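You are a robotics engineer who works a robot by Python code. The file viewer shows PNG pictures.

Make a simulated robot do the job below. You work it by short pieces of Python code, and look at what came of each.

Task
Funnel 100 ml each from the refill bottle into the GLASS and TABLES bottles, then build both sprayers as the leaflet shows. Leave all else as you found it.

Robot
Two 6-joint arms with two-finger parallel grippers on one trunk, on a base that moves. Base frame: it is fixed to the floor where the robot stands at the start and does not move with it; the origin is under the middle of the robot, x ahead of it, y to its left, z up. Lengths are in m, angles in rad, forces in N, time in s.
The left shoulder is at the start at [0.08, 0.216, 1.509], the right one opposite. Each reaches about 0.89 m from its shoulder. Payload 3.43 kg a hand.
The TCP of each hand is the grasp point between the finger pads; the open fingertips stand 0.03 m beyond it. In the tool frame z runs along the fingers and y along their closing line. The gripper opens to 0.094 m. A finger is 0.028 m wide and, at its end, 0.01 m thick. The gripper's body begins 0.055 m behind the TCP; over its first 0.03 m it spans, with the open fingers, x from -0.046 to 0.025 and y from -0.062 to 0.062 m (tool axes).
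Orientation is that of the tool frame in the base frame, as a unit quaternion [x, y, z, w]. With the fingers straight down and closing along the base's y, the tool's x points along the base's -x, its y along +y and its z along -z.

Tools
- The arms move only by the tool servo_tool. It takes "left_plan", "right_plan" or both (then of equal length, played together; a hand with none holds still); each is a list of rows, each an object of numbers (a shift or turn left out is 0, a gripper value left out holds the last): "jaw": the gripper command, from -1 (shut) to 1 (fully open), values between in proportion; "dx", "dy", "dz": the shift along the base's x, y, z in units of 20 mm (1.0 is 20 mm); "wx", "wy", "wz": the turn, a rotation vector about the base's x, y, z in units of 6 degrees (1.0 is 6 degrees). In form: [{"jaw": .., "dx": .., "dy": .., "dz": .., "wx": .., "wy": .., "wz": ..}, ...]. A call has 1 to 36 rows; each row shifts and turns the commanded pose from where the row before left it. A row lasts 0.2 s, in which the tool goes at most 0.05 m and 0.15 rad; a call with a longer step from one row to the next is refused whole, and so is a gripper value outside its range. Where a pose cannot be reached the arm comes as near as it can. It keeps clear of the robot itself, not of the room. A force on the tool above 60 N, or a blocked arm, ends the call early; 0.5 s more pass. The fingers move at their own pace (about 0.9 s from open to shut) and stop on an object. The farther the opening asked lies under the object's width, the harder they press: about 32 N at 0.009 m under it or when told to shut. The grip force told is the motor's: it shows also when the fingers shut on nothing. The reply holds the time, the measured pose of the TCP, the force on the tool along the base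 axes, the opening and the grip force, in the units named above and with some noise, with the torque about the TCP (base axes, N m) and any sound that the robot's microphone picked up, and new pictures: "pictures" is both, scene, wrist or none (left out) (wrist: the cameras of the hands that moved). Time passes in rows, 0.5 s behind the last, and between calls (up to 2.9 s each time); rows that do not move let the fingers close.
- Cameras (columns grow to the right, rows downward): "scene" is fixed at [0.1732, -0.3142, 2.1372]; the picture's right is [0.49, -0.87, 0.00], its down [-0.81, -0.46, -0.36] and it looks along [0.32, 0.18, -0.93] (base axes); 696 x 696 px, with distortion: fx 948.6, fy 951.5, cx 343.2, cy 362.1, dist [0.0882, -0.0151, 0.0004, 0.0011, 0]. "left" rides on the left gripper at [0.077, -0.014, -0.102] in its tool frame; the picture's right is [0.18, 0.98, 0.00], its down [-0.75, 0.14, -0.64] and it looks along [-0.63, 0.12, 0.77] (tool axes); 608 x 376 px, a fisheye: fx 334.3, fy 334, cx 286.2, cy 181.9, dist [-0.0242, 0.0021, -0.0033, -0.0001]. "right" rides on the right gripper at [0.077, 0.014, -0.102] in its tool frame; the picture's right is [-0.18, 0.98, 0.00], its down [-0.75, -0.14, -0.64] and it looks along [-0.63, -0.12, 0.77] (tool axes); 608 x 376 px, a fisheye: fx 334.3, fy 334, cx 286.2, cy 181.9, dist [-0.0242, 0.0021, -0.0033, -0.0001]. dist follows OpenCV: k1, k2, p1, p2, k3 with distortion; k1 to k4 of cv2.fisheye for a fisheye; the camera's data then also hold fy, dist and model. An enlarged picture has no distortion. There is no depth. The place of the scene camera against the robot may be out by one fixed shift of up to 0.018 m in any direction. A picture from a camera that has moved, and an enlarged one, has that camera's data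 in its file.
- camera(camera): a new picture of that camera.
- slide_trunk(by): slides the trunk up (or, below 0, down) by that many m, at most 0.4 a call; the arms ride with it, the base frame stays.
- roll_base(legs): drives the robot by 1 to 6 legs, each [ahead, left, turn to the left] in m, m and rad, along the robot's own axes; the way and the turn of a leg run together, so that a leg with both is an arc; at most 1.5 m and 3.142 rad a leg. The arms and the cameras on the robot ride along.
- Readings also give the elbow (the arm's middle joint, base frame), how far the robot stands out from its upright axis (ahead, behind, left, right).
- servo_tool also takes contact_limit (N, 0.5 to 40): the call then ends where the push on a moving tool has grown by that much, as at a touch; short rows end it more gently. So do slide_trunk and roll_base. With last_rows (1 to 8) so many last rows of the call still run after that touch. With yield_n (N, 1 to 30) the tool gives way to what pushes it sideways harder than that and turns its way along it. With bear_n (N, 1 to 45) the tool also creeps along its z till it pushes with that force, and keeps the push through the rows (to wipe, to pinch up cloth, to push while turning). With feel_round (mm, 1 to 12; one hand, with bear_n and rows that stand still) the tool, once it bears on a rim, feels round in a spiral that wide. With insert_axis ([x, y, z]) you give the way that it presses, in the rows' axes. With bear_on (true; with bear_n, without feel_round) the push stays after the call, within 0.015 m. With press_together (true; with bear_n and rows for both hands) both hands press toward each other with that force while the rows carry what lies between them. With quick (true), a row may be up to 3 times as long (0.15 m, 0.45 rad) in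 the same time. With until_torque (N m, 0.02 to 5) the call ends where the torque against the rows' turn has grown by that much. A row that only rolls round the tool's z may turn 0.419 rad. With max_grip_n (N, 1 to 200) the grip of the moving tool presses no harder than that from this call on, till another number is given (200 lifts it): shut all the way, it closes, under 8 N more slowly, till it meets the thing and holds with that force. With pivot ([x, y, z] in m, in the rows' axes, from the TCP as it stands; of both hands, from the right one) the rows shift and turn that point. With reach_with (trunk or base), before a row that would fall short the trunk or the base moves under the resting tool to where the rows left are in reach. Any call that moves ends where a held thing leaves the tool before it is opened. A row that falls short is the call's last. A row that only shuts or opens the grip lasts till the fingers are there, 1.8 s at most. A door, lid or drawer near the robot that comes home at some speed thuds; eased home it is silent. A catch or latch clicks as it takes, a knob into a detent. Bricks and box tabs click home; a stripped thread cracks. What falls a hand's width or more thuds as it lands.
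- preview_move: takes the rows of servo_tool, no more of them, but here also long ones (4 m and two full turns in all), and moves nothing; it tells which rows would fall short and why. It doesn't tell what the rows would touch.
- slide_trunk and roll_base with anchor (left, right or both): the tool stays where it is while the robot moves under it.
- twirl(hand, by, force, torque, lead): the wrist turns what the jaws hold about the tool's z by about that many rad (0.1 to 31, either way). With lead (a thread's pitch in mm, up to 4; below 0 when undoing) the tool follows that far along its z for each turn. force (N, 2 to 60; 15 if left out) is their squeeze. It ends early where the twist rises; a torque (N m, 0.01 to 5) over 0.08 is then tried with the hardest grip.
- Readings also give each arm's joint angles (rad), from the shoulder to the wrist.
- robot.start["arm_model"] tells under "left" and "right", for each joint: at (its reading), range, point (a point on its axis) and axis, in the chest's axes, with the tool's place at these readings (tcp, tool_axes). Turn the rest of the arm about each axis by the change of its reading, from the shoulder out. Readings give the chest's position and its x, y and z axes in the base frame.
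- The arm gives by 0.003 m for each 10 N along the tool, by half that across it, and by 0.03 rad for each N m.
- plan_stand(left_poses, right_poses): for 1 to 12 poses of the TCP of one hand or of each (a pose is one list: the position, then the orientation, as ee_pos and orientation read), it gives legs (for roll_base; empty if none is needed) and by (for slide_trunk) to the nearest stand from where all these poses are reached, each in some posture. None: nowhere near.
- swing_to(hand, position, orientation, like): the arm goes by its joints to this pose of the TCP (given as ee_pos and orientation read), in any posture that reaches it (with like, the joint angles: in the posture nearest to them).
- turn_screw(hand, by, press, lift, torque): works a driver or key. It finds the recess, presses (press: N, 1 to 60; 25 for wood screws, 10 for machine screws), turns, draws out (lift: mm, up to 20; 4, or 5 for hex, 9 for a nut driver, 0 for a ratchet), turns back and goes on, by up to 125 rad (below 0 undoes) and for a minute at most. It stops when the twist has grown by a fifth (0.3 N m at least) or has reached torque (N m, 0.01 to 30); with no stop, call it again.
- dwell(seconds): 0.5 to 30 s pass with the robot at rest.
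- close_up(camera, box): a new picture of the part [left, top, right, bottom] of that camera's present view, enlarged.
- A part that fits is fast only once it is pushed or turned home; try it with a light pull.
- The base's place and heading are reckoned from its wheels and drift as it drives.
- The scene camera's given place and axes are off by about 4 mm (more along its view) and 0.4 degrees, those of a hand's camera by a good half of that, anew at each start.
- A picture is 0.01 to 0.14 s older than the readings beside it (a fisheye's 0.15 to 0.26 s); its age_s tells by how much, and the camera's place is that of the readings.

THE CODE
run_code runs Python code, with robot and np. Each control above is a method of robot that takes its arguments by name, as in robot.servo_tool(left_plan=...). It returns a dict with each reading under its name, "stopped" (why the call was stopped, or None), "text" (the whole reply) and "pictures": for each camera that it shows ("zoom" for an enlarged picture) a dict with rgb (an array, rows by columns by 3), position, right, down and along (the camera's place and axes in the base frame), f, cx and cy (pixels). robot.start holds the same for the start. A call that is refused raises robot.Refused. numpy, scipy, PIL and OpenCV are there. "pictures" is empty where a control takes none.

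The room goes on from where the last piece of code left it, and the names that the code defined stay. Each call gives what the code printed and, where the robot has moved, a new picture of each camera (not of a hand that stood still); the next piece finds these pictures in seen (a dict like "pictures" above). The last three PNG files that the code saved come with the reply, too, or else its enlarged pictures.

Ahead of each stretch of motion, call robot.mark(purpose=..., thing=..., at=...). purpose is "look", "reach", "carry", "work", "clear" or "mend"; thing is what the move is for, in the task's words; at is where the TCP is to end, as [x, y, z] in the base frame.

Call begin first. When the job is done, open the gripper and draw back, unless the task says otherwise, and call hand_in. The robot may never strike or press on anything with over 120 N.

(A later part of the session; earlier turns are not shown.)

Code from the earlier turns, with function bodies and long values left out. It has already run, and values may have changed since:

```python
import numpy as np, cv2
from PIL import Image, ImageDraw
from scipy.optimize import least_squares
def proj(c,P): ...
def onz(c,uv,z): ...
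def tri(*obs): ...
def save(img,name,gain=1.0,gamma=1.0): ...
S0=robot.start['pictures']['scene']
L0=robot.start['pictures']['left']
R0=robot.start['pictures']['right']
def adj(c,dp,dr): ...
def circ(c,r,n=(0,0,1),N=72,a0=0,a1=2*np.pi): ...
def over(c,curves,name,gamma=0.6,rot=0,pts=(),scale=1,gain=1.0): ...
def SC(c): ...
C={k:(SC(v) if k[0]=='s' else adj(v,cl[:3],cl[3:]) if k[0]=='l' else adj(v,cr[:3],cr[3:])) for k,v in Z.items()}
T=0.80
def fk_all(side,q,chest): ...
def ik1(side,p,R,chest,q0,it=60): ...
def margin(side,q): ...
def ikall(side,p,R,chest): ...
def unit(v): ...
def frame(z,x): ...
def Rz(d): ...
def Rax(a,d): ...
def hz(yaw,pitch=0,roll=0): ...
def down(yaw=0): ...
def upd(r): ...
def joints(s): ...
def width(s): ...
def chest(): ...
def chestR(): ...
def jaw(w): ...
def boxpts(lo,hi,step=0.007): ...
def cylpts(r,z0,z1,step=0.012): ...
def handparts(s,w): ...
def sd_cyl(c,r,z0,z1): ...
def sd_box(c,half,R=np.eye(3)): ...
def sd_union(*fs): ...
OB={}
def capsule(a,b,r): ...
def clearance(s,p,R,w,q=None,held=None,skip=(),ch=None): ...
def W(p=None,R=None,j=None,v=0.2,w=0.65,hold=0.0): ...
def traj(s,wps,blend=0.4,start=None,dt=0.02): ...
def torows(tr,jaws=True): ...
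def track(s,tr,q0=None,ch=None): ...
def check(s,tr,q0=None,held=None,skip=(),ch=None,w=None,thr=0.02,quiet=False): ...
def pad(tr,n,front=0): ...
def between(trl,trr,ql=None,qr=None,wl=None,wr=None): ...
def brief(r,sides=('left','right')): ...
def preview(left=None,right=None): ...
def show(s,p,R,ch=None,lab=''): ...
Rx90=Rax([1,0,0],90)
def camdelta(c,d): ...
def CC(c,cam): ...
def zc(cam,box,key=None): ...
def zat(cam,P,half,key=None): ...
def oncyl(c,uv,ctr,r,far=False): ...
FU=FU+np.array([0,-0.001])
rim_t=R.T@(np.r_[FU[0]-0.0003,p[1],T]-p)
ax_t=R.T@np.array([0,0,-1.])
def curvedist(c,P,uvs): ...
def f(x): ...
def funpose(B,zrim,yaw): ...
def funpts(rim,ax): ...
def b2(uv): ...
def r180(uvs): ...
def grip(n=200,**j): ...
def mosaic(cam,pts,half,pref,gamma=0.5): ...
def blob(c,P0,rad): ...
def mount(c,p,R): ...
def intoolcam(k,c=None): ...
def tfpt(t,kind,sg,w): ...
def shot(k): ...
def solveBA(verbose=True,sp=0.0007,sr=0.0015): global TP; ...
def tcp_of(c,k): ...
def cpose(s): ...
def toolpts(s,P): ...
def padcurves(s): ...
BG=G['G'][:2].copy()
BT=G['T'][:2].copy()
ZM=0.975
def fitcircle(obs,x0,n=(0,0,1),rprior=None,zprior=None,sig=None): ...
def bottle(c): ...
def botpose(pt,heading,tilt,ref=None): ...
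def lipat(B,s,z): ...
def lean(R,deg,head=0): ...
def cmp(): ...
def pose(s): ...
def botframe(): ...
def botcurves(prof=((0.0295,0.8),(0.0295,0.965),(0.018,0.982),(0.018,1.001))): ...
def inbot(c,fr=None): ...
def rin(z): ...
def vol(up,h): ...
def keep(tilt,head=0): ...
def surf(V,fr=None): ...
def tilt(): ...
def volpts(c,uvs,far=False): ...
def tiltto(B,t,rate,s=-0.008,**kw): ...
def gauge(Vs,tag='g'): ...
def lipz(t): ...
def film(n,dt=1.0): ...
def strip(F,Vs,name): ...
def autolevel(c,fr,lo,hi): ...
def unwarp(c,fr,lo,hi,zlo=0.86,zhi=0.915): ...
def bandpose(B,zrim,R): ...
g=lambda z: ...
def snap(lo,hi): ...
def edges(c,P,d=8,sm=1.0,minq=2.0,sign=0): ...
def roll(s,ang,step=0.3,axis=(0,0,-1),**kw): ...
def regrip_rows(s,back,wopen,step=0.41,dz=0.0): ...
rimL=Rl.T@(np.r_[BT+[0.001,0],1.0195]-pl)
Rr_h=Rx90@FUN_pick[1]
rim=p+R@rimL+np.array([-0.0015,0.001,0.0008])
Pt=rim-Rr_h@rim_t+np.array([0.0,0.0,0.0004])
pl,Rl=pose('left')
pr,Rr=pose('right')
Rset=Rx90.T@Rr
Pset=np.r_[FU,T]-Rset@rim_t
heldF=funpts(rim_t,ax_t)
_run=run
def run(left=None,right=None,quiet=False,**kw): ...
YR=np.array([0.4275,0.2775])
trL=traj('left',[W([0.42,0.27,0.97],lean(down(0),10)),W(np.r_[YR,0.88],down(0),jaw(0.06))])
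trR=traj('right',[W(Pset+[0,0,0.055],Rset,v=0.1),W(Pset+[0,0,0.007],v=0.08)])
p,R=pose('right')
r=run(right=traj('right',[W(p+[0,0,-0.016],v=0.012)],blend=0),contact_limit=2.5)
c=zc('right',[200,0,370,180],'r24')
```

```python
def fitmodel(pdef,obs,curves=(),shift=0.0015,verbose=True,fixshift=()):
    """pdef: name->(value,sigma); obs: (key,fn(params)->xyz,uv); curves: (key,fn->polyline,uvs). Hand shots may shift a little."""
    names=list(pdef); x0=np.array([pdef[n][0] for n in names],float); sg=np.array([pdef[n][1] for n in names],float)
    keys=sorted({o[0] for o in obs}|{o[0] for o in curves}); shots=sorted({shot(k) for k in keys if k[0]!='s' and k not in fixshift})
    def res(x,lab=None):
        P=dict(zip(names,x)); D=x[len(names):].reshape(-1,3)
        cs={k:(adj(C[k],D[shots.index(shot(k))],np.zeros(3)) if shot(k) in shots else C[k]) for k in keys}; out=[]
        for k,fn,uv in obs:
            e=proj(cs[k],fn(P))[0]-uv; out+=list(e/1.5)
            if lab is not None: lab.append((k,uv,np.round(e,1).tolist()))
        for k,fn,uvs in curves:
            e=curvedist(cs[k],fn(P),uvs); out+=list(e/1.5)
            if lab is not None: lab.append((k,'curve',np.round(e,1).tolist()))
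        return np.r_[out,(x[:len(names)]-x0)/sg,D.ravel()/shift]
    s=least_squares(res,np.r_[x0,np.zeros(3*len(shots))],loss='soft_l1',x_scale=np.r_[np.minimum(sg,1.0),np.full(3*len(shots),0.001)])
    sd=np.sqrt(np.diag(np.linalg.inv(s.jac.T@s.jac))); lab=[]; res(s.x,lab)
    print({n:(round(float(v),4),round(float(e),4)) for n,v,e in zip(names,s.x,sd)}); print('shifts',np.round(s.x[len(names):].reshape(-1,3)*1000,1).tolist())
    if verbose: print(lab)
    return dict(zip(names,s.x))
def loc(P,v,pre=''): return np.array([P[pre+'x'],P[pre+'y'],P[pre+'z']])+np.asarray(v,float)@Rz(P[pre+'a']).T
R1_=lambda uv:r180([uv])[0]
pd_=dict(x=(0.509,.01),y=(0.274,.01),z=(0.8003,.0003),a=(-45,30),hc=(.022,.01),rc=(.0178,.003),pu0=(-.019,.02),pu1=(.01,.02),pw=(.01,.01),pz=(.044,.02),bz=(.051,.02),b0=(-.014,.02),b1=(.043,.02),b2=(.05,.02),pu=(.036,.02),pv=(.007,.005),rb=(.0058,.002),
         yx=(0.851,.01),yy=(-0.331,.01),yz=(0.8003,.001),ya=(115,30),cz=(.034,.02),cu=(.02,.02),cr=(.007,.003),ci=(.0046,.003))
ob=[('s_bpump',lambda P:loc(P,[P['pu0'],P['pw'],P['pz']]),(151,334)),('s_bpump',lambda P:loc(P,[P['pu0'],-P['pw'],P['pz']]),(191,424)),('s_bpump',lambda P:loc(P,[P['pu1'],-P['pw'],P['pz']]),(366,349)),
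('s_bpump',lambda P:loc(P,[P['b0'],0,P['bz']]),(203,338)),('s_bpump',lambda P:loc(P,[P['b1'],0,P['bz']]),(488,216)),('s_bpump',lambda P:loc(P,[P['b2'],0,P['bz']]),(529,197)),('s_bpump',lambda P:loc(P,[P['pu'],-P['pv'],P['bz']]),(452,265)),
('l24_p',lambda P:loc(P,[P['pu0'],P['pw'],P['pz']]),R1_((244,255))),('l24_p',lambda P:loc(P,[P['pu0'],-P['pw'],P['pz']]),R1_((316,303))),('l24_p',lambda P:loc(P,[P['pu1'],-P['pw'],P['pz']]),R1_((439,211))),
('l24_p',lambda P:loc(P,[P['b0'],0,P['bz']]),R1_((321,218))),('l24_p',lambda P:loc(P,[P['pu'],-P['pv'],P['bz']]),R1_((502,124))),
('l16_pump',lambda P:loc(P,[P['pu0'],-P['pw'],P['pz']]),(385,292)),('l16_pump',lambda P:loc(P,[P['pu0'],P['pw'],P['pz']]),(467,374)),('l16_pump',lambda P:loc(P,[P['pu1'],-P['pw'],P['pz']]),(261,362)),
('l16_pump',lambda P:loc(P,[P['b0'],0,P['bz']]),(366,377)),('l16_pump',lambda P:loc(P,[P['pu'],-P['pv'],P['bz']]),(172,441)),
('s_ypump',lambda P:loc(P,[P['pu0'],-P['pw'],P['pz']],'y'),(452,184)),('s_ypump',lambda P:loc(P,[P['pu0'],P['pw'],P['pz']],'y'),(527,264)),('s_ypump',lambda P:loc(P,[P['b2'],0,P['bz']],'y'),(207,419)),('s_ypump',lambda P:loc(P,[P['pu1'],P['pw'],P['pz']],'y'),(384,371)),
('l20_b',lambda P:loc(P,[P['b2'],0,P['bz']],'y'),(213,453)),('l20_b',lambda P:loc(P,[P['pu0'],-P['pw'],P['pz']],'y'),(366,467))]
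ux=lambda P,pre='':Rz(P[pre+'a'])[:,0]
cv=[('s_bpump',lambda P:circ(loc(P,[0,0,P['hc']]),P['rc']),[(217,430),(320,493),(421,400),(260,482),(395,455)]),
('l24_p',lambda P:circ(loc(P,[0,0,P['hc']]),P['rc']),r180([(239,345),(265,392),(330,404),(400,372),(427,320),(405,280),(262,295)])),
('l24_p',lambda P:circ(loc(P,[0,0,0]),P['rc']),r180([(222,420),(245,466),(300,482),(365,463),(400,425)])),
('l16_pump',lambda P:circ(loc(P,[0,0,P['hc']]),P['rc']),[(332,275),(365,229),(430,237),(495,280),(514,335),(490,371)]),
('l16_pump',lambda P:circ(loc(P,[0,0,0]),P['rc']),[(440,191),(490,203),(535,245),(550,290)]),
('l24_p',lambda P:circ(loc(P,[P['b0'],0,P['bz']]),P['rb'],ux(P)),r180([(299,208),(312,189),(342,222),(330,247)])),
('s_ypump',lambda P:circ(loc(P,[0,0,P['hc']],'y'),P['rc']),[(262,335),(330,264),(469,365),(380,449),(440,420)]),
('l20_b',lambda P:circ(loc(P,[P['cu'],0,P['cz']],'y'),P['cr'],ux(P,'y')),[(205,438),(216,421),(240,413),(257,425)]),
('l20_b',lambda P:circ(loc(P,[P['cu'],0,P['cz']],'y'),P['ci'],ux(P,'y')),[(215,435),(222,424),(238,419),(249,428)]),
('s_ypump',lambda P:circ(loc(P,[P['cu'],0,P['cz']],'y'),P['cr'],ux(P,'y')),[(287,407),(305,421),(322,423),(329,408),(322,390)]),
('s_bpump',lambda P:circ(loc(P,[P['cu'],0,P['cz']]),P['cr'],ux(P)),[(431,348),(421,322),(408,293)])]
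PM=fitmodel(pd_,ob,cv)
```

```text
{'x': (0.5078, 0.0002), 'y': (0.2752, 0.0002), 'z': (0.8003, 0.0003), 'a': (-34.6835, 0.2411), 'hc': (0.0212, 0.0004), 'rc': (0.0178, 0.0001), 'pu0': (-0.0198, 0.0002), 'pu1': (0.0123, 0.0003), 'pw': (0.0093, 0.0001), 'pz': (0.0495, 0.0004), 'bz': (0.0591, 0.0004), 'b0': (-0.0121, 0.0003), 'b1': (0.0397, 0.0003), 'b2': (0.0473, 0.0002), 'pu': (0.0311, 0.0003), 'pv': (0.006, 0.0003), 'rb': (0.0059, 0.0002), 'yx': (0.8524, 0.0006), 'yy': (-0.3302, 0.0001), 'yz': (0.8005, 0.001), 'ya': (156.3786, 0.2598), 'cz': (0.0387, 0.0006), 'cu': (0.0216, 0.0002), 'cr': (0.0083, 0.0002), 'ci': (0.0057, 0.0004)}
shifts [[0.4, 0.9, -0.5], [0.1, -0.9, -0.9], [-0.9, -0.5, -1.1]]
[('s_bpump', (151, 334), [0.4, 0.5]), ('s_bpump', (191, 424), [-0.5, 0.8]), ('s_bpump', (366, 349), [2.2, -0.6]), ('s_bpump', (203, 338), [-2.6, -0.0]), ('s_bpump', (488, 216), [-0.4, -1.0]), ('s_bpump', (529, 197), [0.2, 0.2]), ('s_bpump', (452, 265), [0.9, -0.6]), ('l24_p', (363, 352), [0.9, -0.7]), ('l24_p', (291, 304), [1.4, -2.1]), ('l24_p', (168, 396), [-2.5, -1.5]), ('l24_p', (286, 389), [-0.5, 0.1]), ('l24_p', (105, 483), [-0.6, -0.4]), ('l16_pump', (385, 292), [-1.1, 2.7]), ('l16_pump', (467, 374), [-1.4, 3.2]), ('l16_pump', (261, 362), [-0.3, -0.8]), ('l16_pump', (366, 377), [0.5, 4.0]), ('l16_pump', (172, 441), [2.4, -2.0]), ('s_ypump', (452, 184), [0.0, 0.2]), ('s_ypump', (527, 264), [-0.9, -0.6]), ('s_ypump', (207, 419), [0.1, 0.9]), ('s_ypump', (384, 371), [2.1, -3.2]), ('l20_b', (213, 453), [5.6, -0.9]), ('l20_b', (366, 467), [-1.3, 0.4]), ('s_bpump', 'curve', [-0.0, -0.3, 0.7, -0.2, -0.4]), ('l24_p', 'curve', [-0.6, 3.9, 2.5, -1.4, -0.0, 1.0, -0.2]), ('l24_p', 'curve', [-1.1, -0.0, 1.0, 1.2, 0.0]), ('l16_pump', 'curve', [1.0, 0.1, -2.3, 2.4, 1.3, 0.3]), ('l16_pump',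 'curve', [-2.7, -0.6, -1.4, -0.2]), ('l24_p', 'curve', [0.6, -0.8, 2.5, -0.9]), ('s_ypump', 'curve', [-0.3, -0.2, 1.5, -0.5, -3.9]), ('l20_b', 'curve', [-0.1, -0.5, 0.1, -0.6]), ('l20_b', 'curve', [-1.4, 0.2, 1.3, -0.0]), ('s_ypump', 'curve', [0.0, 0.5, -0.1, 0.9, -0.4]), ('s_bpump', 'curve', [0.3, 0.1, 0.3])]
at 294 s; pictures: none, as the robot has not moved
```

```python
Sc=SC(S0); R0c=CC(R0,'r'); L0c=CC(L0,'l')
print('board FR',tri((Sc,(407,570)),(R0c,(349,34))),'board FL',tri((Sc,(121,450)),(R0c,(535,5))))
print('shelf FL',tri((Sc,(89,441)),(R0c,(549,1))))
for zz in (0.25,0.3): print(zz,[onz(Sc,uv,zz)[:2] for uv in[(89,441),(200,500),(420,595),(445,605)]],onz(R0c,(297,40),zz),onz(R0c,(400,18),zz))
print('base',[onz(Sc,uv,0.2)[:2] for uv in[(85,582),(125,582),(165,590),(200,607),(260,652),(305,688)]])
c=zc('scene',[0,400,480,696]); save(c['rgb'],'a.png',gamma=0.5)
r=upd(robot.dwell(seconds=0.5)); c=zc('left',[232,38,330,136],'l25')
x=np.array([*YR,0.8075,0.0195])
for it in range(3):
    e=edges(c,circ(x[:3],x[3],a0=-1.3,a1=1.3,N=40),d=10 if it==0 else 4); e2=edges(c,circ(x[:3]-[0,0,0.0065],x[3],a0=2.0,a1=4.3,N=30),d=14 if it==0 else 4)
    f=lambda v:np.r_[curvedist(c,circ(v[:3],0.0195,N=240),e),curvedist(c,circ(v[:3]-[0,0,v[3]],0.0195,N=240),e2),(v[3]-0.0065)/0.0005]
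    s_=least_squares(f,np.r_[x[:3],0.0065],x_scale=0.001,loss='soft_l1'); x[:3]=s_.x[:3]
print(s_.x,np.std(s_.fun)); over(c,[circ(x[:3],0.0195),circ(x[:3]-[0,0,s_.x[3]],0.0195),circ(x[:3],0.0142)],'o1.png')
p,R=pose('left'); print(R.T@(x[:3]-p))
```

```text
board FR (array([ 0.4943, -0.2654,  0.273 ]), [0.8, 0.8]) board FL (array([0.425 , 0.3599, 0.2525]), [1.8, 1.8])
shelf FL (array([0.4082, 0.4296, 0.2474]), [3.5, 3.5])
0.25 [array([0.4114, 0.4284]), array([0.4178, 0.1634]), array([ 0.4692, -0.3095]), array([ 0.4763, -0.3601])] [ 0.4956 -0.4027  0.25  ] [ 0.4685 -0.1147  0.25  ]
0.3 [array([0.4051, 0.4091]), array([0.4114, 0.1512]), array([ 0.4614, -0.3093]), array([ 0.4683, -0.3585])] [ 0.4817 -0.4017  0.3   ] [ 0.4561 -0.13    0.3   ]
base [array([0.1747, 0.2865]), array([0.2127, 0.2171]), array([0.238 , 0.1389]), array([0.2441, 0.0604]), array([ 0.2295, -0.0871]), array([ 0.2158, -0.1963])]
[0.4254 0.2766 0.8081 0.0065] 1.4358802946605085
[ 0.0026 -0.0026  0.071 ]
at 295 s; pictures: scene, a.png, o1.png
```

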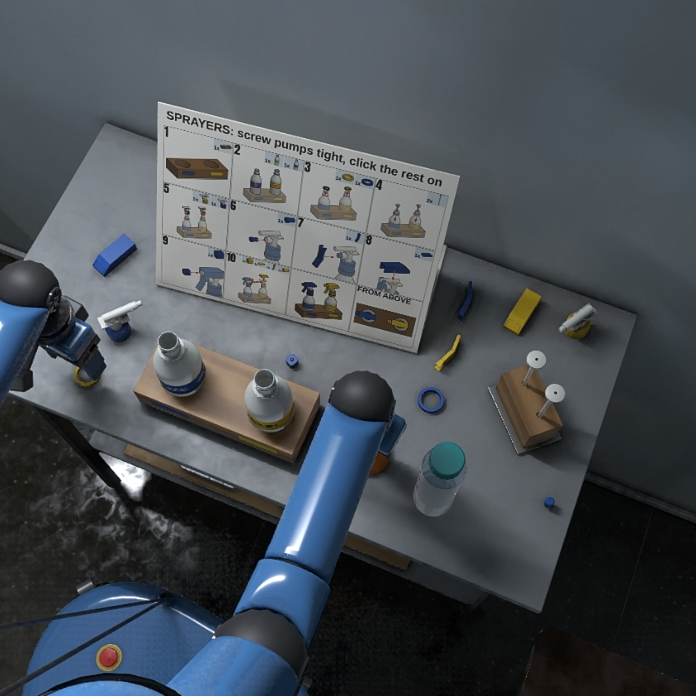

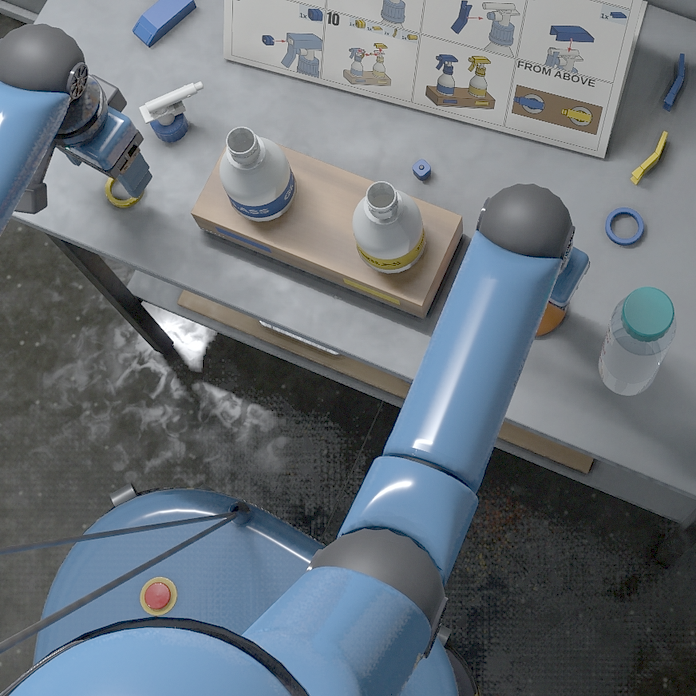

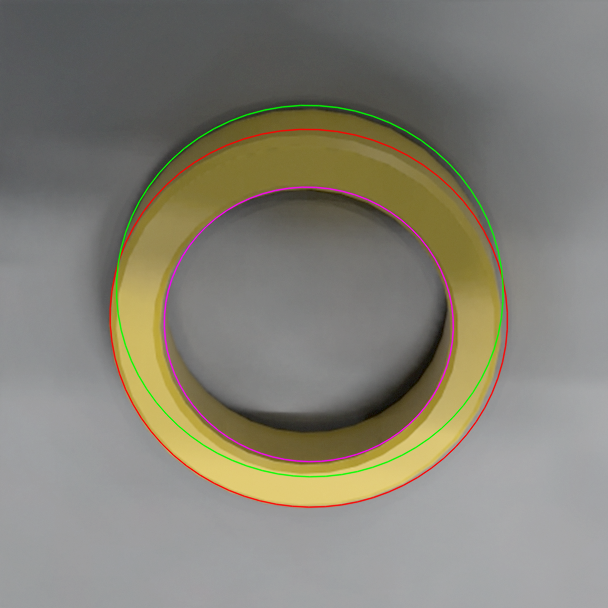

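```python
pr,Rr=pose('right')
tgt=np.array([0.4259,0.2765,0.8322])
trL=traj('left',[W(tgt+[0,0,0.015],down(0),jaw(0.055),v=0.1),W(tgt,v=0.04)],blend=0.3)
trR=traj('right',[W(j=jaw(0.055),hold=0.5),W(pr+[-0.005,0,0.06],v=0.12),W([0.515,-0.15,0.96],down(0))])
OB['funnel']=sd_union(sd_cyl(FU,0.0377,0.8,0.815),sd_cyl(FU,0.03,0.8,0.83),sd_cyl(FU,0.019,0.8,0.842),sd_cyl(FU,0.007,0.8,0.882))
check('left',trL); check('right',trR,thr=0.03)
robot.mark(purpose='reach',thing='yellow ring',at=[float(v) for v in tgt])
r=run(left=trL,right=trR); r=grip(n=200,left=-1.0); r=upd(robot.dwell(seconds=0.5)); brief(r,('left',))
c=zc('left',[225,55,345,175],'l26'); p,R=pose('left'); over(c,[circ(p+R@[0,0,0.0255],0.0195),circ(p+R@[0,0,0.0255],0.0142)]+padcurves('left'),'o1.png')
```

```text
left rows 5 ikerr 0.0000@5 margin 0.52 max dq 0.07 q_end [ 0.17  0.04  0.    1.3  -0.   -1.34 -0.17]
   near: [('fing', 'table', np.float64(2.2), 5)]
right rows 9 ikerr 0.0000@0 margin 0.32 max dq 0.10 q_end [-0.15  0.23  0.    1.46  0.   -1.69  0.15]
   near: [('fing', 'funnel', np.float64(-6.6), 0), ('body', 'refill', np.float64(24.4), 3)]
left p [0.4266 0.2764 0.8341] F [-0.8, 0.2, 0.0] T [0.01, 0.01, 0.0] w 0.0572 g 0.1 q [ 0.18  0.04  0.    1.31  0.   -1.34 -0.18]
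right p [ 0.5154 -0.1509  0.9599] F [0.6, 0.3, -0.4] T [-0.01, 0.01, 0.0] w 0.0546 g 0.2 q [-0.15  0.23  0.    1.46 -0.   -1.69  0.15]
t 297.7 stopped: None | left joints allow a turn about the tool's z of: [2.793, -3.142] / right joints allow a turn about the tool's z of: [2.793, -3.142] | chest [0.0008, 0.0001, 1.5073]
   left err mm [1.7 1.5 0.6] deg [-0.   -0.15  0.05]
   right err mm [0.7 0.  1.3] deg [-0.22 -0.06 -0.29]
left p [0.4262 0.2762 0.8336] F [-0.7, -0.4, 0.7] T [0.01, 0.02, -0.02] w 0.0374 g 32.2 q [ 0.18  0.04  0.    1.3   0.   -1.34 -0.18]
t 298.7 stopped: None | left joints allow a turn about the tool's z of: [2.793, -3.142] | chest [0.0005, -0.0002, 1.508]
left p [0.4262 0.2762 0.8336] F [0.4, -0.7, -0.1] T [0.01, 0.0, 0.01] w 0.0374 g 32.2 q [ 0.18  0.04  0.    1.3   0.   -1.34 -0.18]
t 299.2 stopped: None |  | chest [0.0006, -0.0002, 1.508]
at 299 s; pictures: scene, right, left, o1.png
```

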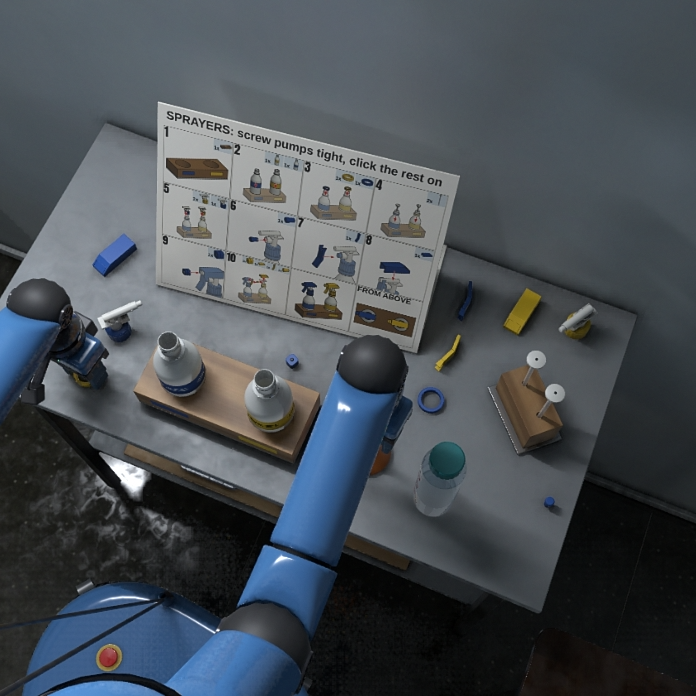

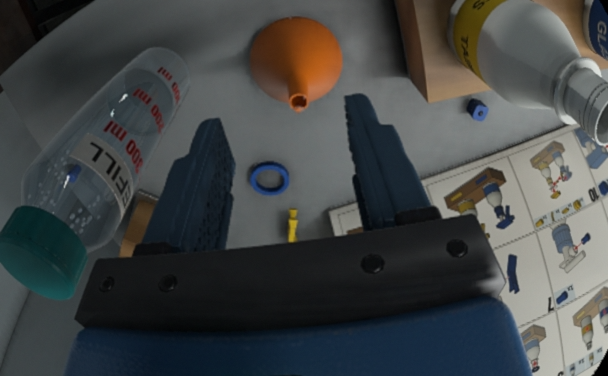

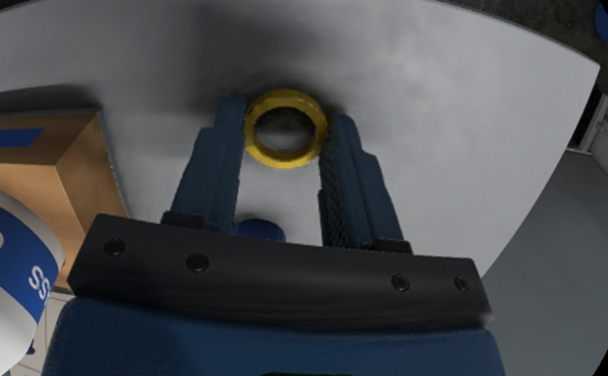

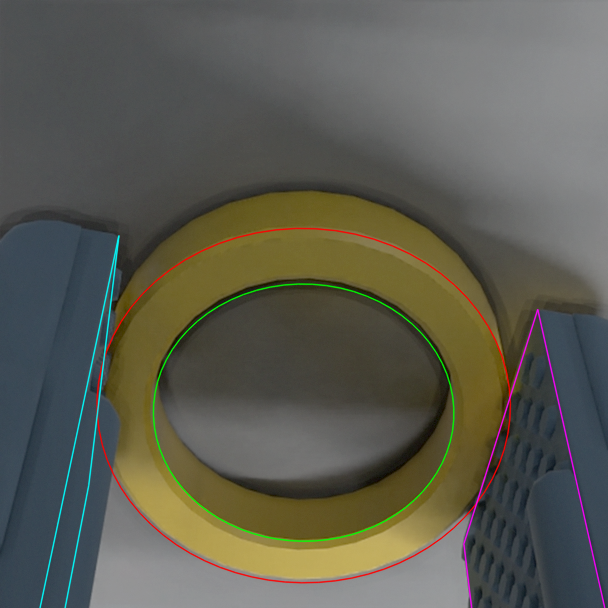

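```python
pl,Rl=pose('left')
trL=traj('left',[W(pl+[0,0,0.06],v=0.15),W([0.43,0.25,1.0],down(-5)),W([0.47,0.17,1.045],down(-10)),W(np.r_[BT+[0,0.01],1.04],down(-15)),W(np.r_[BT,1.0125],v=0.06)])
check('left',trL,held=cylpts(0.0195,0.025,0.033,0.005),w=0.038,thr=0.03); between(trL,[(*pose('right'),jaw(0.055))],wl=0.038)
robot.mark(purpose='carry',thing='yellow ring',at=[float(v) for v in np.r_[BT,0.988]])
r=run(left=trL); r=upd(robot.dwell(seconds=0.5))
p,R=pose('left'); ringc=[circ(p+R@[0,0,0.026],0.0193),circ(p+R@[0,0,0.0325],0.0193)]; neck=lambda B:[circ([*B,ZM],0.0135),circ([*B,0.955],0.0188)]
c=zc('left',[225,45,345,175],'l27'); over(c,ringc+neck(BT),'o1.png')
c=zat('right',[*BT,0.975],45,'r27'); over(c,ringc+neck(BT),'o2.png')
c=zat('scene',[*BT,0.975],25,'s27'); over(c,ringc+neck(BT),'o3.png')
```

```text
left rows 17 ikerr 0.0000@17 margin 0.03 max dq 0.12 q_end [-0.48  0.34  0.    1.47  0.   -1.81  0.22]
   near: [('held', 'table', np.float64(-0.7), 0), ('fing', 'table', np.float64(2.3), 0), ('held', 'tables', np.float64(7.0), 17), ('fing', 'tables', np.float64(9.0), 17), ('held', 'bpump', np.float64(17.0), 3), ('fing', 'bpump', np.float64(23.5), 0), ('body', 'bpump', np.float64(27.4), 0)]
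   between arms (np.float64(0.015), 17, 'body', 'body')
left p [ 0.4987 -0.0045  1.0143] F [0.5, 0.3, 1.7] T [0.02, 0.02, 0.0] w 0.0374 g 31.9 q [-0.48  0.34  0.    1.47 -0.   -1.82  0.23]
t 303.0 stopped: None | left joints allow a turn about the tool's z of: [3.142, -2.793] | chest [0.0009, -0.0005, 1.508]
   left err mm [ 0.7 -2.4  0.3] deg [0.25 0.13 0.32]
at 303 s; pictures: scene, left, o1.png, o2.png, o3.png
```

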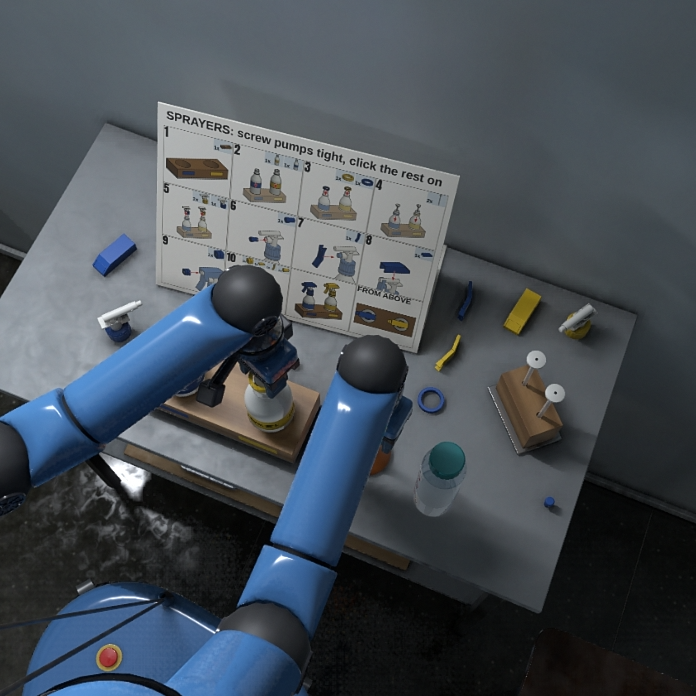

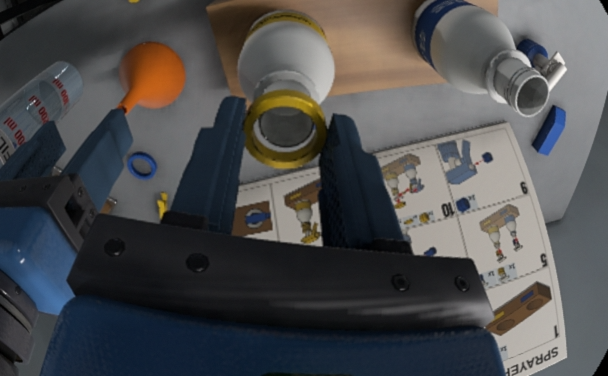

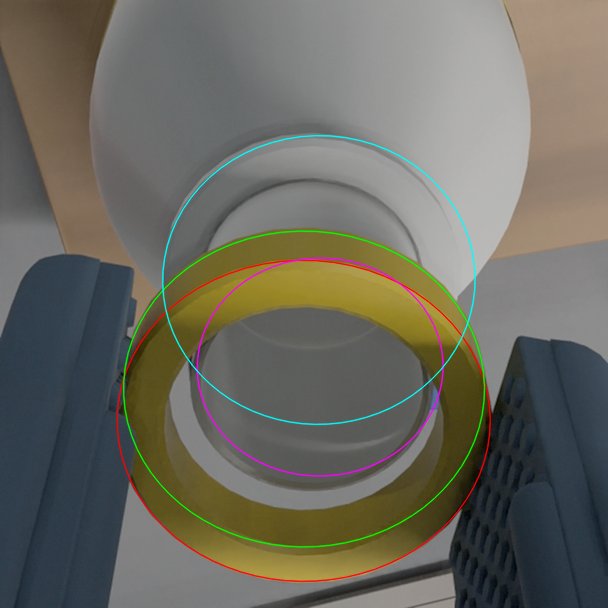

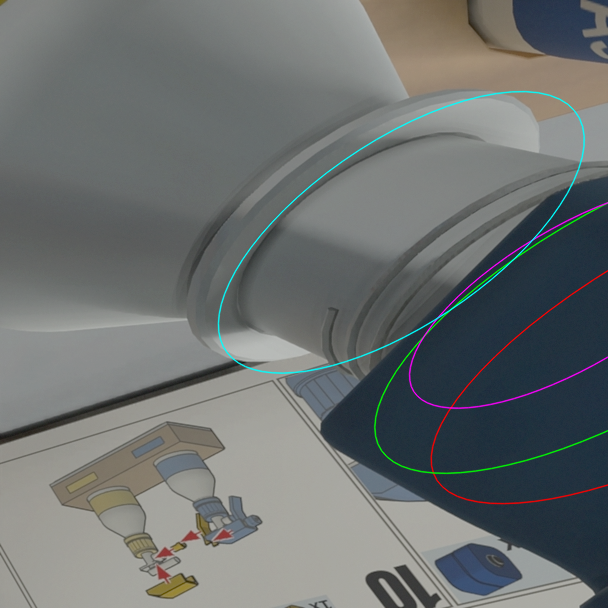

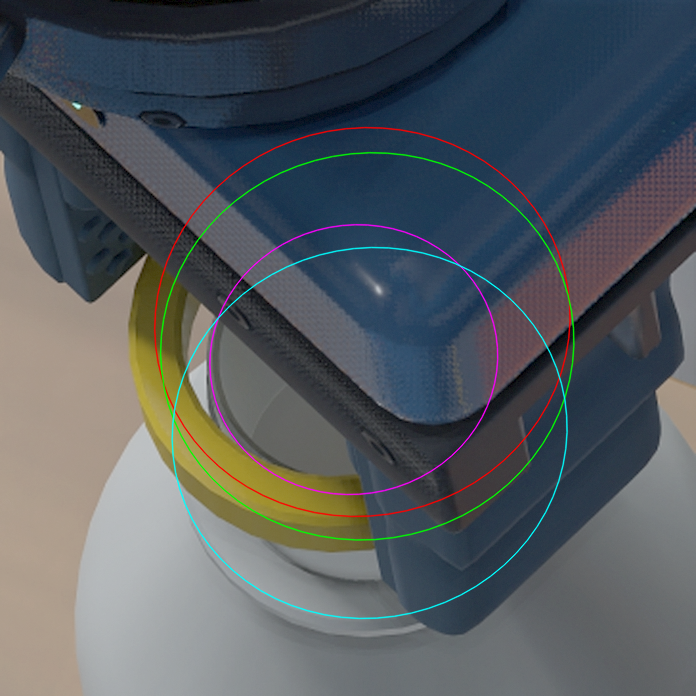

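```python
B3=lambda B,z:np.r_[B,z]
cv=[('l7_f',lambda P:circ(B3(BG,ZM),P['rm']),r180([(200,352),(215,373),(260,393),(310,398),(345,390),(354,375)])),
('l7_f',lambda P:circ(B3(BG,P['zf']),P['rf']),r180([(152,480),(165,512),(230,543),(300,549),(345,532),(357,512)])),
('l7_f',lambda P:circ(B3(BG,P['zf']-P['tf']),P['rf']),r180([(175,527),(230,553),(300,560),(345,543)])),
('l7_f',lambda P:circ(B3(BG,P['zf']),P['rn']),r180([(180,482),(200,508),(250,526),(300,528),(328,517)])),
('l3_t',lambda P:circ(B3(BT,ZM),P['rm']),[(198,260),(230,225),(300,243),(375,310),(390,350),(355,377),(280,355),(220,303)]),
('l3_t',lambda P:circ(B3(BT,P['zf']),P['rf']),[(221,135),(240,97),(290,88),(370,125),(440,200),(467,265),(445,295)]),
('l3_t',lambda P:circ(B3(BT,P['zf']),P['rn']),[(268,120),(310,118),(370,150),(420,205),(435,250)]),
('lD',lambda P:circ(B3(BT,ZM),P['rm']),[(273,370),(437,325),(335,427),(375,264),(310,287),(405,398)]),
('lD',lambda P:circ(B3(BT,P['zf']),P['rf']),[(218,325),(235,265),(290,210),(350,197),(400,225),(250,385)]),
('sD',lambda P:circ(B3(BT,ZM),P['rm']),[(267,243),(372,243),(319,194),(320,292)]),
('s22',lambda P:circ(B3(BT,ZM),P['rm']),[(179,490),(240,430),(303,484),(243,544)]),
('s22',lambda P:circ(B3(BT,P['zf']),P['rf']),[(170,530),(200,578),(255,593),(310,567),(328,520)])]
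NK=fitmodel(dict(rm=(.0135,.001),zf=(.952,.005),rf=(.0185,.002),tf=(.002,.002),rn=(.0132,.002)),[],cv)
neck=lambda B:[circ([*B,ZM],NK['rm']),circ([*B,NK['zf']],NK['rf']),circ([*B,NK['zf']],NK['rn'])]
c=zc('left',[245,60,330,155],'l27b'); save(c['rgb'],'a.png',gamma=0.7)
```

```text
{'rm': (0.0135, 0.0001), 'zf': (0.9503, 0.0002), 'rf': (0.018, 0.0001), 'tf': (0.0025, 0.0003), 'rn': (0.0136, 0.0002)}
shifts [[0.2, 0.5, 0.5], [-1.4, -0.5, 1.5], [-0.1, -0.8, -0.4]]
[('l7_f', 'curve', [-1.3, 1.1, 0.8, -1.0, -0.2, 2.0]), ('l7_f', 'curve', [1.3, 8.7, 4.7, 1.1, -1.1, 1.8]), ('l7_f', 'curve', [2.1, 0.5, -1.5, -1.1]), ('l7_f', 'curve', [-2.1, -0.2, -3.3, -3.3, 1.1]), ('l3_t', 'curve', [-1.1, -1.1, -0.7, -2.4, -0.5, -0.5, -0.2, -1.8]), ('l3_t', 'curve', [-1.0, -0.3, 2.4, -0.4, -3.5, 4.6, 1.3]), ('l3_t', 'curve', [4.1, 3.2, -0.5, -2.0, -0.1]), ('lD', 'curve', [0.3, 0.1, -0.7, -0.5, 1.5, 0.3]), ('lD', 'curve', [0.6, -1.6, -0.9, 0.1, -0.9, -1.9]), ('sD', 'curve', [1.3, 1.1, 0.8, 1.1]), ('s22', 'curve', [1.2, -0.3, 3.5, 2.5]), ('s22', 'curve', [-0.3, -3.8, -3.2, 0.4, 1.8])]
at 303 s; pictures: a.png
```

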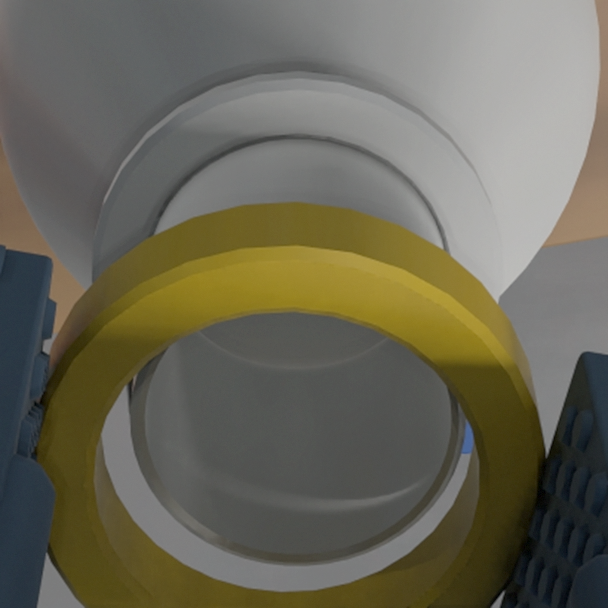

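```python
p,R=pose('left')
pd_=dict(nx=(BT[0],.003),ny=(BT[1],.003),nz=(ZM,.002),rx=(0,.002),rz=(.026,.002),ro=(.0194,.00015),ri=(.0141,.0003),h=(.0065,.0005))
nk=lambda P,dz,r:circ([P['nx'],P['ny'],P['nz']+dz],r,N=180); rg=lambda P,dz,r:circ(p+R@[P['rx'],0,P['rz']+dz],r,R[:,2],N=180)
dsh=lambda P:np.r_[BT,ZM]-np.array([P['nx'],P['ny'],P['nz']])
cv=[('l27b',lambda P:nk(P,0,0.0135),[(132,420),(150,480),(215,542),(295,564),(380,546),(440,495),(463,425)]),
('l27b',lambda P:nk(P,-0.0247,0.0136),[(162,212),(210,160),(300,135),(390,163),(440,225)]),
('l27b',lambda P:nk(P,-0.0247,0.018),[(96,250),(135,160),(215,97),(300,82),(400,108),(470,170)]),
('l27b',lambda P:rg(P,P['h'],P['ro']),[(90,300),(150,240),(230,208),(300,203),(390,222),(470,278),(520,345)]),
('l27',lambda P:rg(P,0,P['ro']),[(160,510),(220,561),(300,581),(390,563),(450,515)]),
('l27b',lambda P:rg(P,0,P['ri']),[(150,365),(220,322),(295,311),(370,327),(440,378)]),
('l27b',lambda P:rg(P,P['h'],P['ri']),[(112,470),(165,545),(230,582),(300,592),(380,575),(450,515)]),
('s27',lambda P:rg(P,0,P['ro'])+dsh(P),[(129,335),(135,290),(147,410),(200,475),(270,508),(350,518)]),
('s27',lambda P:rg(P,P['h'],P['ro'])+dsh(P),[(200,503),(270,540),(350,550)])]
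RG=fitmodel(pd_,[],cv,fixshift=('l27','l27b'))
rc=p+R@[RG['rx'],0,RG['rz']+RG['h']]; d=np.array([RG['nx'],RG['ny'],RG['nz']])-rc; print('neck - ring bottom',np.round(d*1000,2))
```

```text
{'nx': (0.5019, 0.0002), 'ny': (-0.0027, 0.0001), 'nz': (0.9752, 0.0003), 'rx': (0.0015, 0.0003), 'rz': (0.0234, 0.0005), 'ro': (0.0187, 0.0001), 'ri': (0.0143, 0.0001), 'h': (0.0076, 0.0004)}
shifts []
[('l27b', 'curve', [-1.9, -2.0, -0.5, 2.0, 2.2, 0.1, -4.3]), ('l27b', 'curve', [-0.3, -0.3, -1.4, -0.7, -0.4]), ('l27b', 'curve', [1.5, -0.3, 2.0, 0.5, 0.1, 1.0]), ('l27b', 'curve', [3.1, -2.3, -2.7, -1.5, -0.9, 3.5, 0.5]), ('l27', 'curve', [5.7, 1.0, -0.6, 0.2, 4.2]), ('l27b', 'curve', [1.8, -0.8, -0.8, 0.3, 3.7]), ('l27b', 'curve', [1.6, 1.7, -1.1, -2.4, -4.5, -1.7]), ('s27', 'curve', [-0.8, -1.1, 1.4, 2.9, 5.4, 1.7]), ('s27', 'curve', [-1.6, -0.8, -2.3])]
neck - ring bottom [ 2.67  0.49 -6.76]
at 303 s; pictures: none, as the robot has not moved
```

```python
def rel(s,*steps,**kw):
    "relative moves: each step (vector, speed)"
    p,R=pose(s); wps=[]
    for d,v in steps: p=p+np.array(d,float); wps.append(W(p,v=v))
    blend=kw.pop('blend',0)
    return run(**{s:traj(s,wps,blend=blend)},**kw)
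z0=pose('left')[0][2]
robot.mark(purpose='work',thing='yellow ring onto the TABLES neck',at=[float(v) for v in np.r_[BT,0.983]])
r=rel('left',([0.0019,0.0005,-0.002],0.015),([0,0,-0.034],0.02),contact_limit=4); print('sank',z0-pose('left')[0][2])
c=zc('left',[225,45,345,175],'l28'); save(c['rgb'],'a.png',gamma=0.7)
```

```text
left p [ 0.5014 -0.0037  0.9856] F [0.6, 0.3, 1.5] T [-0.02, 0.0, 0.01] w 0.0374 g 31.8 q [-0.48  0.34  0.    1.38  0.   -1.73  0.22]
t 306.1 stopped: stopped in row 10 (left hand): the force on the tool changed by as much as was asked; the commanded pose now lies on the row's line, as far along as the tool got | left joints allow a turn about the tool's z of: [3.142, -2.793] / stopped in row 10 (left hand): the force on the tool changed by as much as was asked; the commanded pose now lies on the row's line, as far along as the tool got | chest [0.0019, -0.001, 1.5082]
   left err mm [ 0.9 -0.2  6.3] deg [ 0.    0.03 -0.03]
sank 0.029738715950882733
at 306 s; pictures: scene, left, a.png
```

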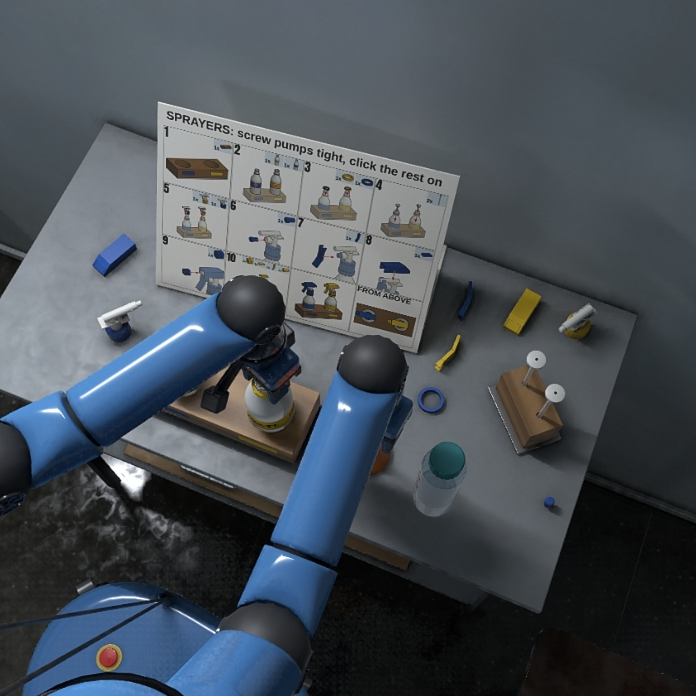

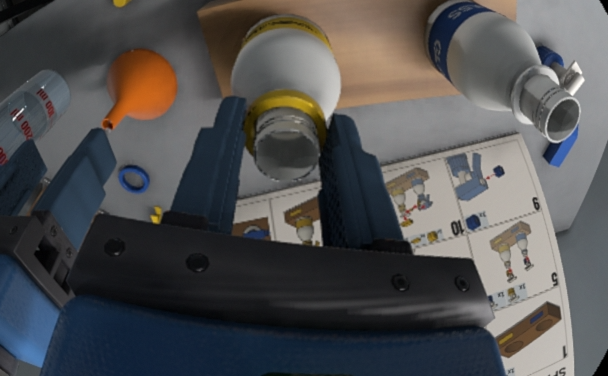

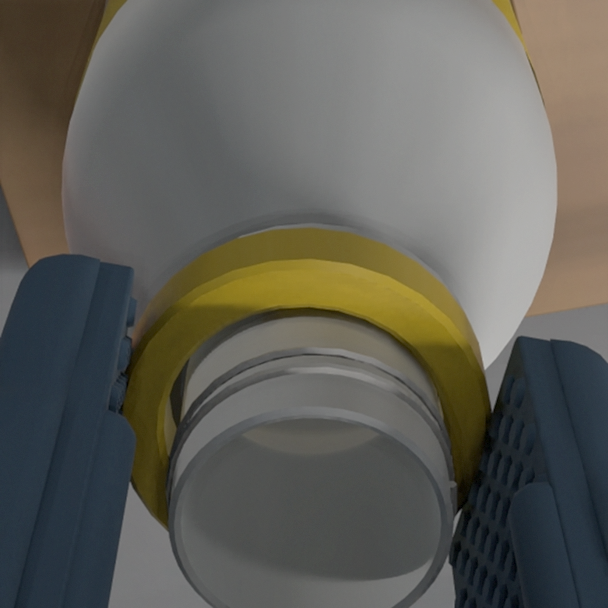

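```python
z1=pose('left')[0][2]
r=rel('left',([0,0,-0.008],0.008),contact_limit=15); print('sank',z1-pose('left')[0][2]); print(r['text'])
c=zc('left',[225,45,345,175],'l29'); save(c['rgb'],'a.png',gamma=0.7)
c=zat('right',[*BT,0.96],45,'r29'); save(c['rgb'],'b.png',gamma=0.7)
```

```text
left p [ 0.5017 -0.0042  0.985 ] F [-0.3, -0.5, 0.7] T [-0.05, -0.01, 0.01] w 0.0374 g 32.4 q [-0.48  0.34  0.    1.38  0.   -1.73  0.22]
t 308.0 stopped: stopped in row 6 (left hand): the force on the tool changed by as much as was asked; the commanded pose now lies on the row's line, as far along as the tool got | left joints allow a turn about the tool's z of: [3.142, -2.793] / stopped in row 6 (left hand): the force on the tool changed by as much as was asked; the commanded pose now lies on the row's line, as far along as the tool got | chest [0.0023, -0.001, 1.5081]
   left err mm [-1.1 -0.2  8.5] deg [-0.1  -0.06 -0.01]
sank -0.0004960990217945938
time: 308.0
left_ee_pos: [0.5017, -0.0042, 0.985]
left_orientation: [0.128, 0.992, 0.001, -0.003]
left_force: [-0.3, -0.5, 0.7]
left_wrist_torque: [-0.05, -0.01, 0.01]
left_width: 0.0374
left_gripper_force: 32.4
left_joint angles: [-0.482, 0.34, 0.0, 1.381, 0.0, -1.726, 0.223]
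left_elbow: [0.22, 0.1428, 1.1771]
right_ee_pos: [0.5159, -0.1511, 0.9597]
right_orientation: [0.003, 1.0, -0.001, 0.0]
right_force: [0.8, -0.6, 0.1]
right_wrist_torque: [-0.01, 0.03, -0.04]
right_width: 0.0546
right_gripper_force: 0.1
right_joint angles: [-0.15, 0.234, 0.0, 1.456, -0.002, -1.689, 0.154]
right_elbow: [0.1981, -0.1989, 1.1622]
left joints allow a turn about the tool's z of: [3.142, -2.793]
trunk travel left (down, up): [-0.84, 0.0]
robot x, y, heading: [0.0002, -0.0007, 0.001]
stands out: [0.562, 0.332, 0.31, 0.305]
chest position: [0.0023, -0.001, 1.5081]
chest axes: [[1.0, 0.0, -0.0007], [0.0, 1.0, 0.0001], [0.0007, -0.0001, 1.0]]
stopped in row 6 (left hand): the force on the tool changed by as much as was asked; the commanded pose now lies on the row's line, as far along as the tool got
at 308 s; pictures: scene, a.png, b.png
```

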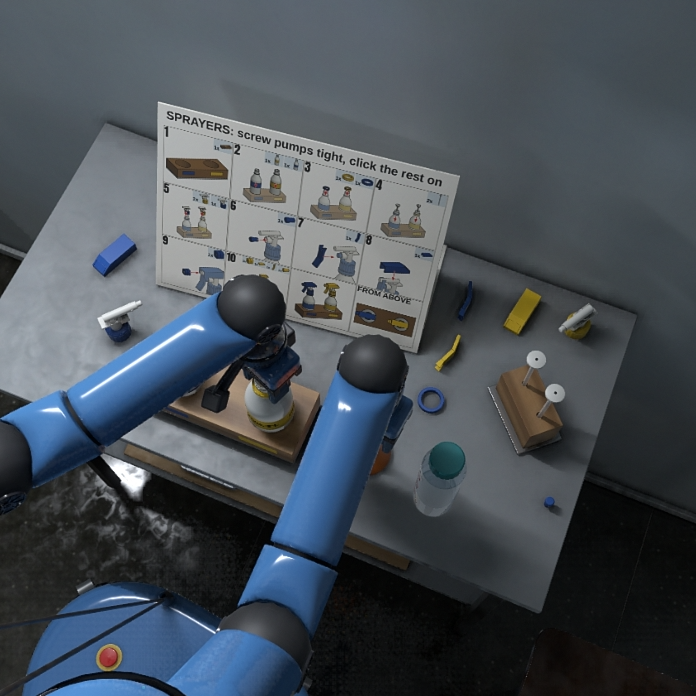

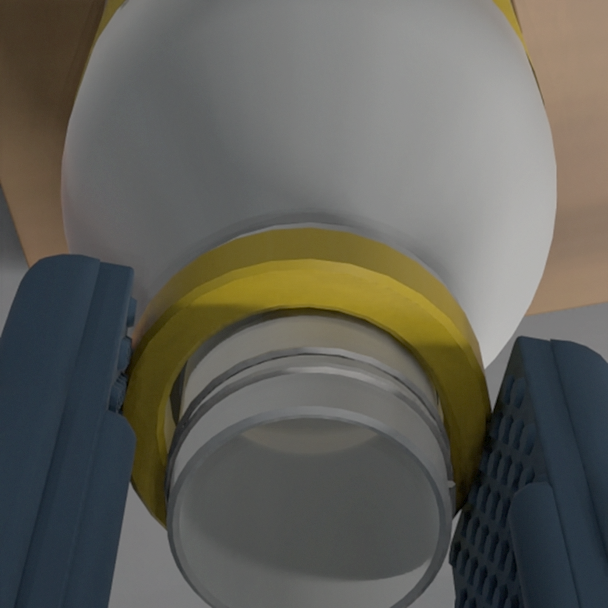

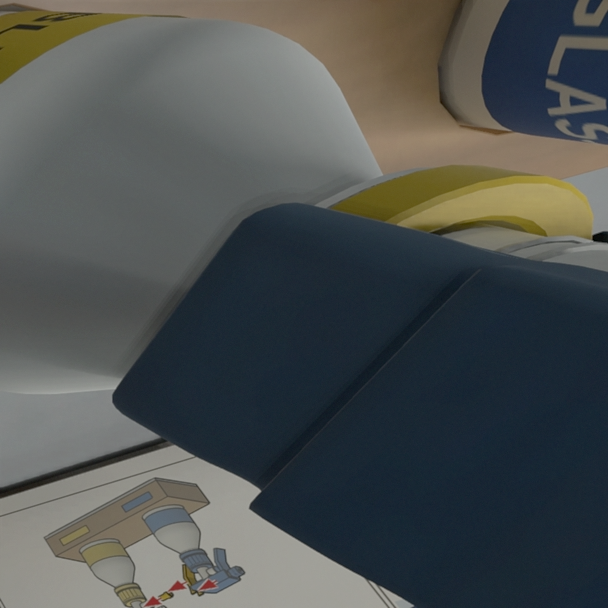

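```python
z1=pose('left')[0][2]
r=rel('left',([0,0,0.003],0.006),contact_limit=3); print('rose',pose('left')[0][2]-z1)
c=zc('left',[225,45,345,175],'l30'); save(c['rgb'],'a.png',gamma=0.7)
```

```text
left p [ 0.5003 -0.0036  0.9881] F [-0.1, 0.1, -0.8] T [-0.02, 0.02, 0.02] w 0.0374 g 31.9 q [-0.48  0.34  0.    1.39 -0.   -1.74  0.22]
t 309.0 stopped: None | left joints allow a turn about the tool's z of: [3.142, -2.793] | chest [0.0015, -0.0008, 1.5082]
   left err mm [ 0.7  0.9 -1.1] deg [ 0.03 -0.08  0.01]
rose 0.0019019177784541652
at 309 s; pictures: scene, a.png
```

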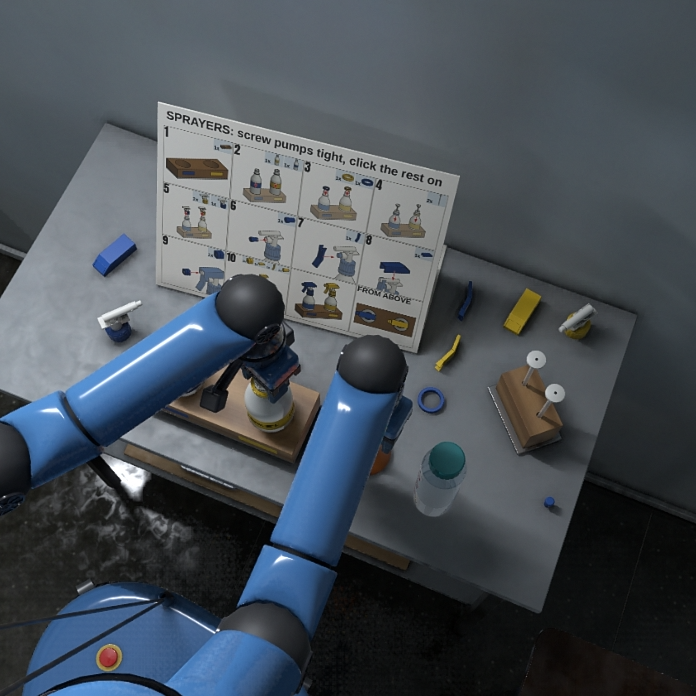

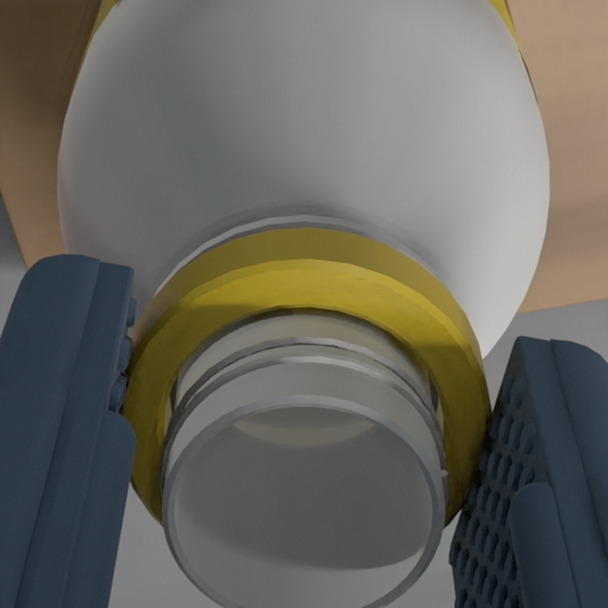

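```python
def bear(s,n,rows=5,**kw):
    r=upd(robot.servo_tool(**{s+'_plan':[{}]*rows},bear_n=n,**kw)); brief(r,(s,)); print('   cam',pose(s)[0],r.get(s+'_mean force')); return r
r=bear('left',30,8)
c=zc('left',[225,45,345,175],'l31'); save(c['rgb'],'a.png',gamma=0.7)
```

```text
left p [ 0.5019 -0.0042  0.9807] F [-1.1, 3.7, 30.2] T [0.17, 0.01, -0.02] w 0.0372 g 32.1 q [-0.48  0.35  0.    1.35 -0.01 -1.7   0.22]
t 310.8 stopped: None | left joints allow a turn about the tool's z of: [3.142, -2.793] | chest [-0.0031, 0.0008, 1.5079]
   cam [ 0.5026 -0.0038  0.9797] [-1.67, 1.66, 20.5]
at 311 s; pictures: scene, left, a.png
```

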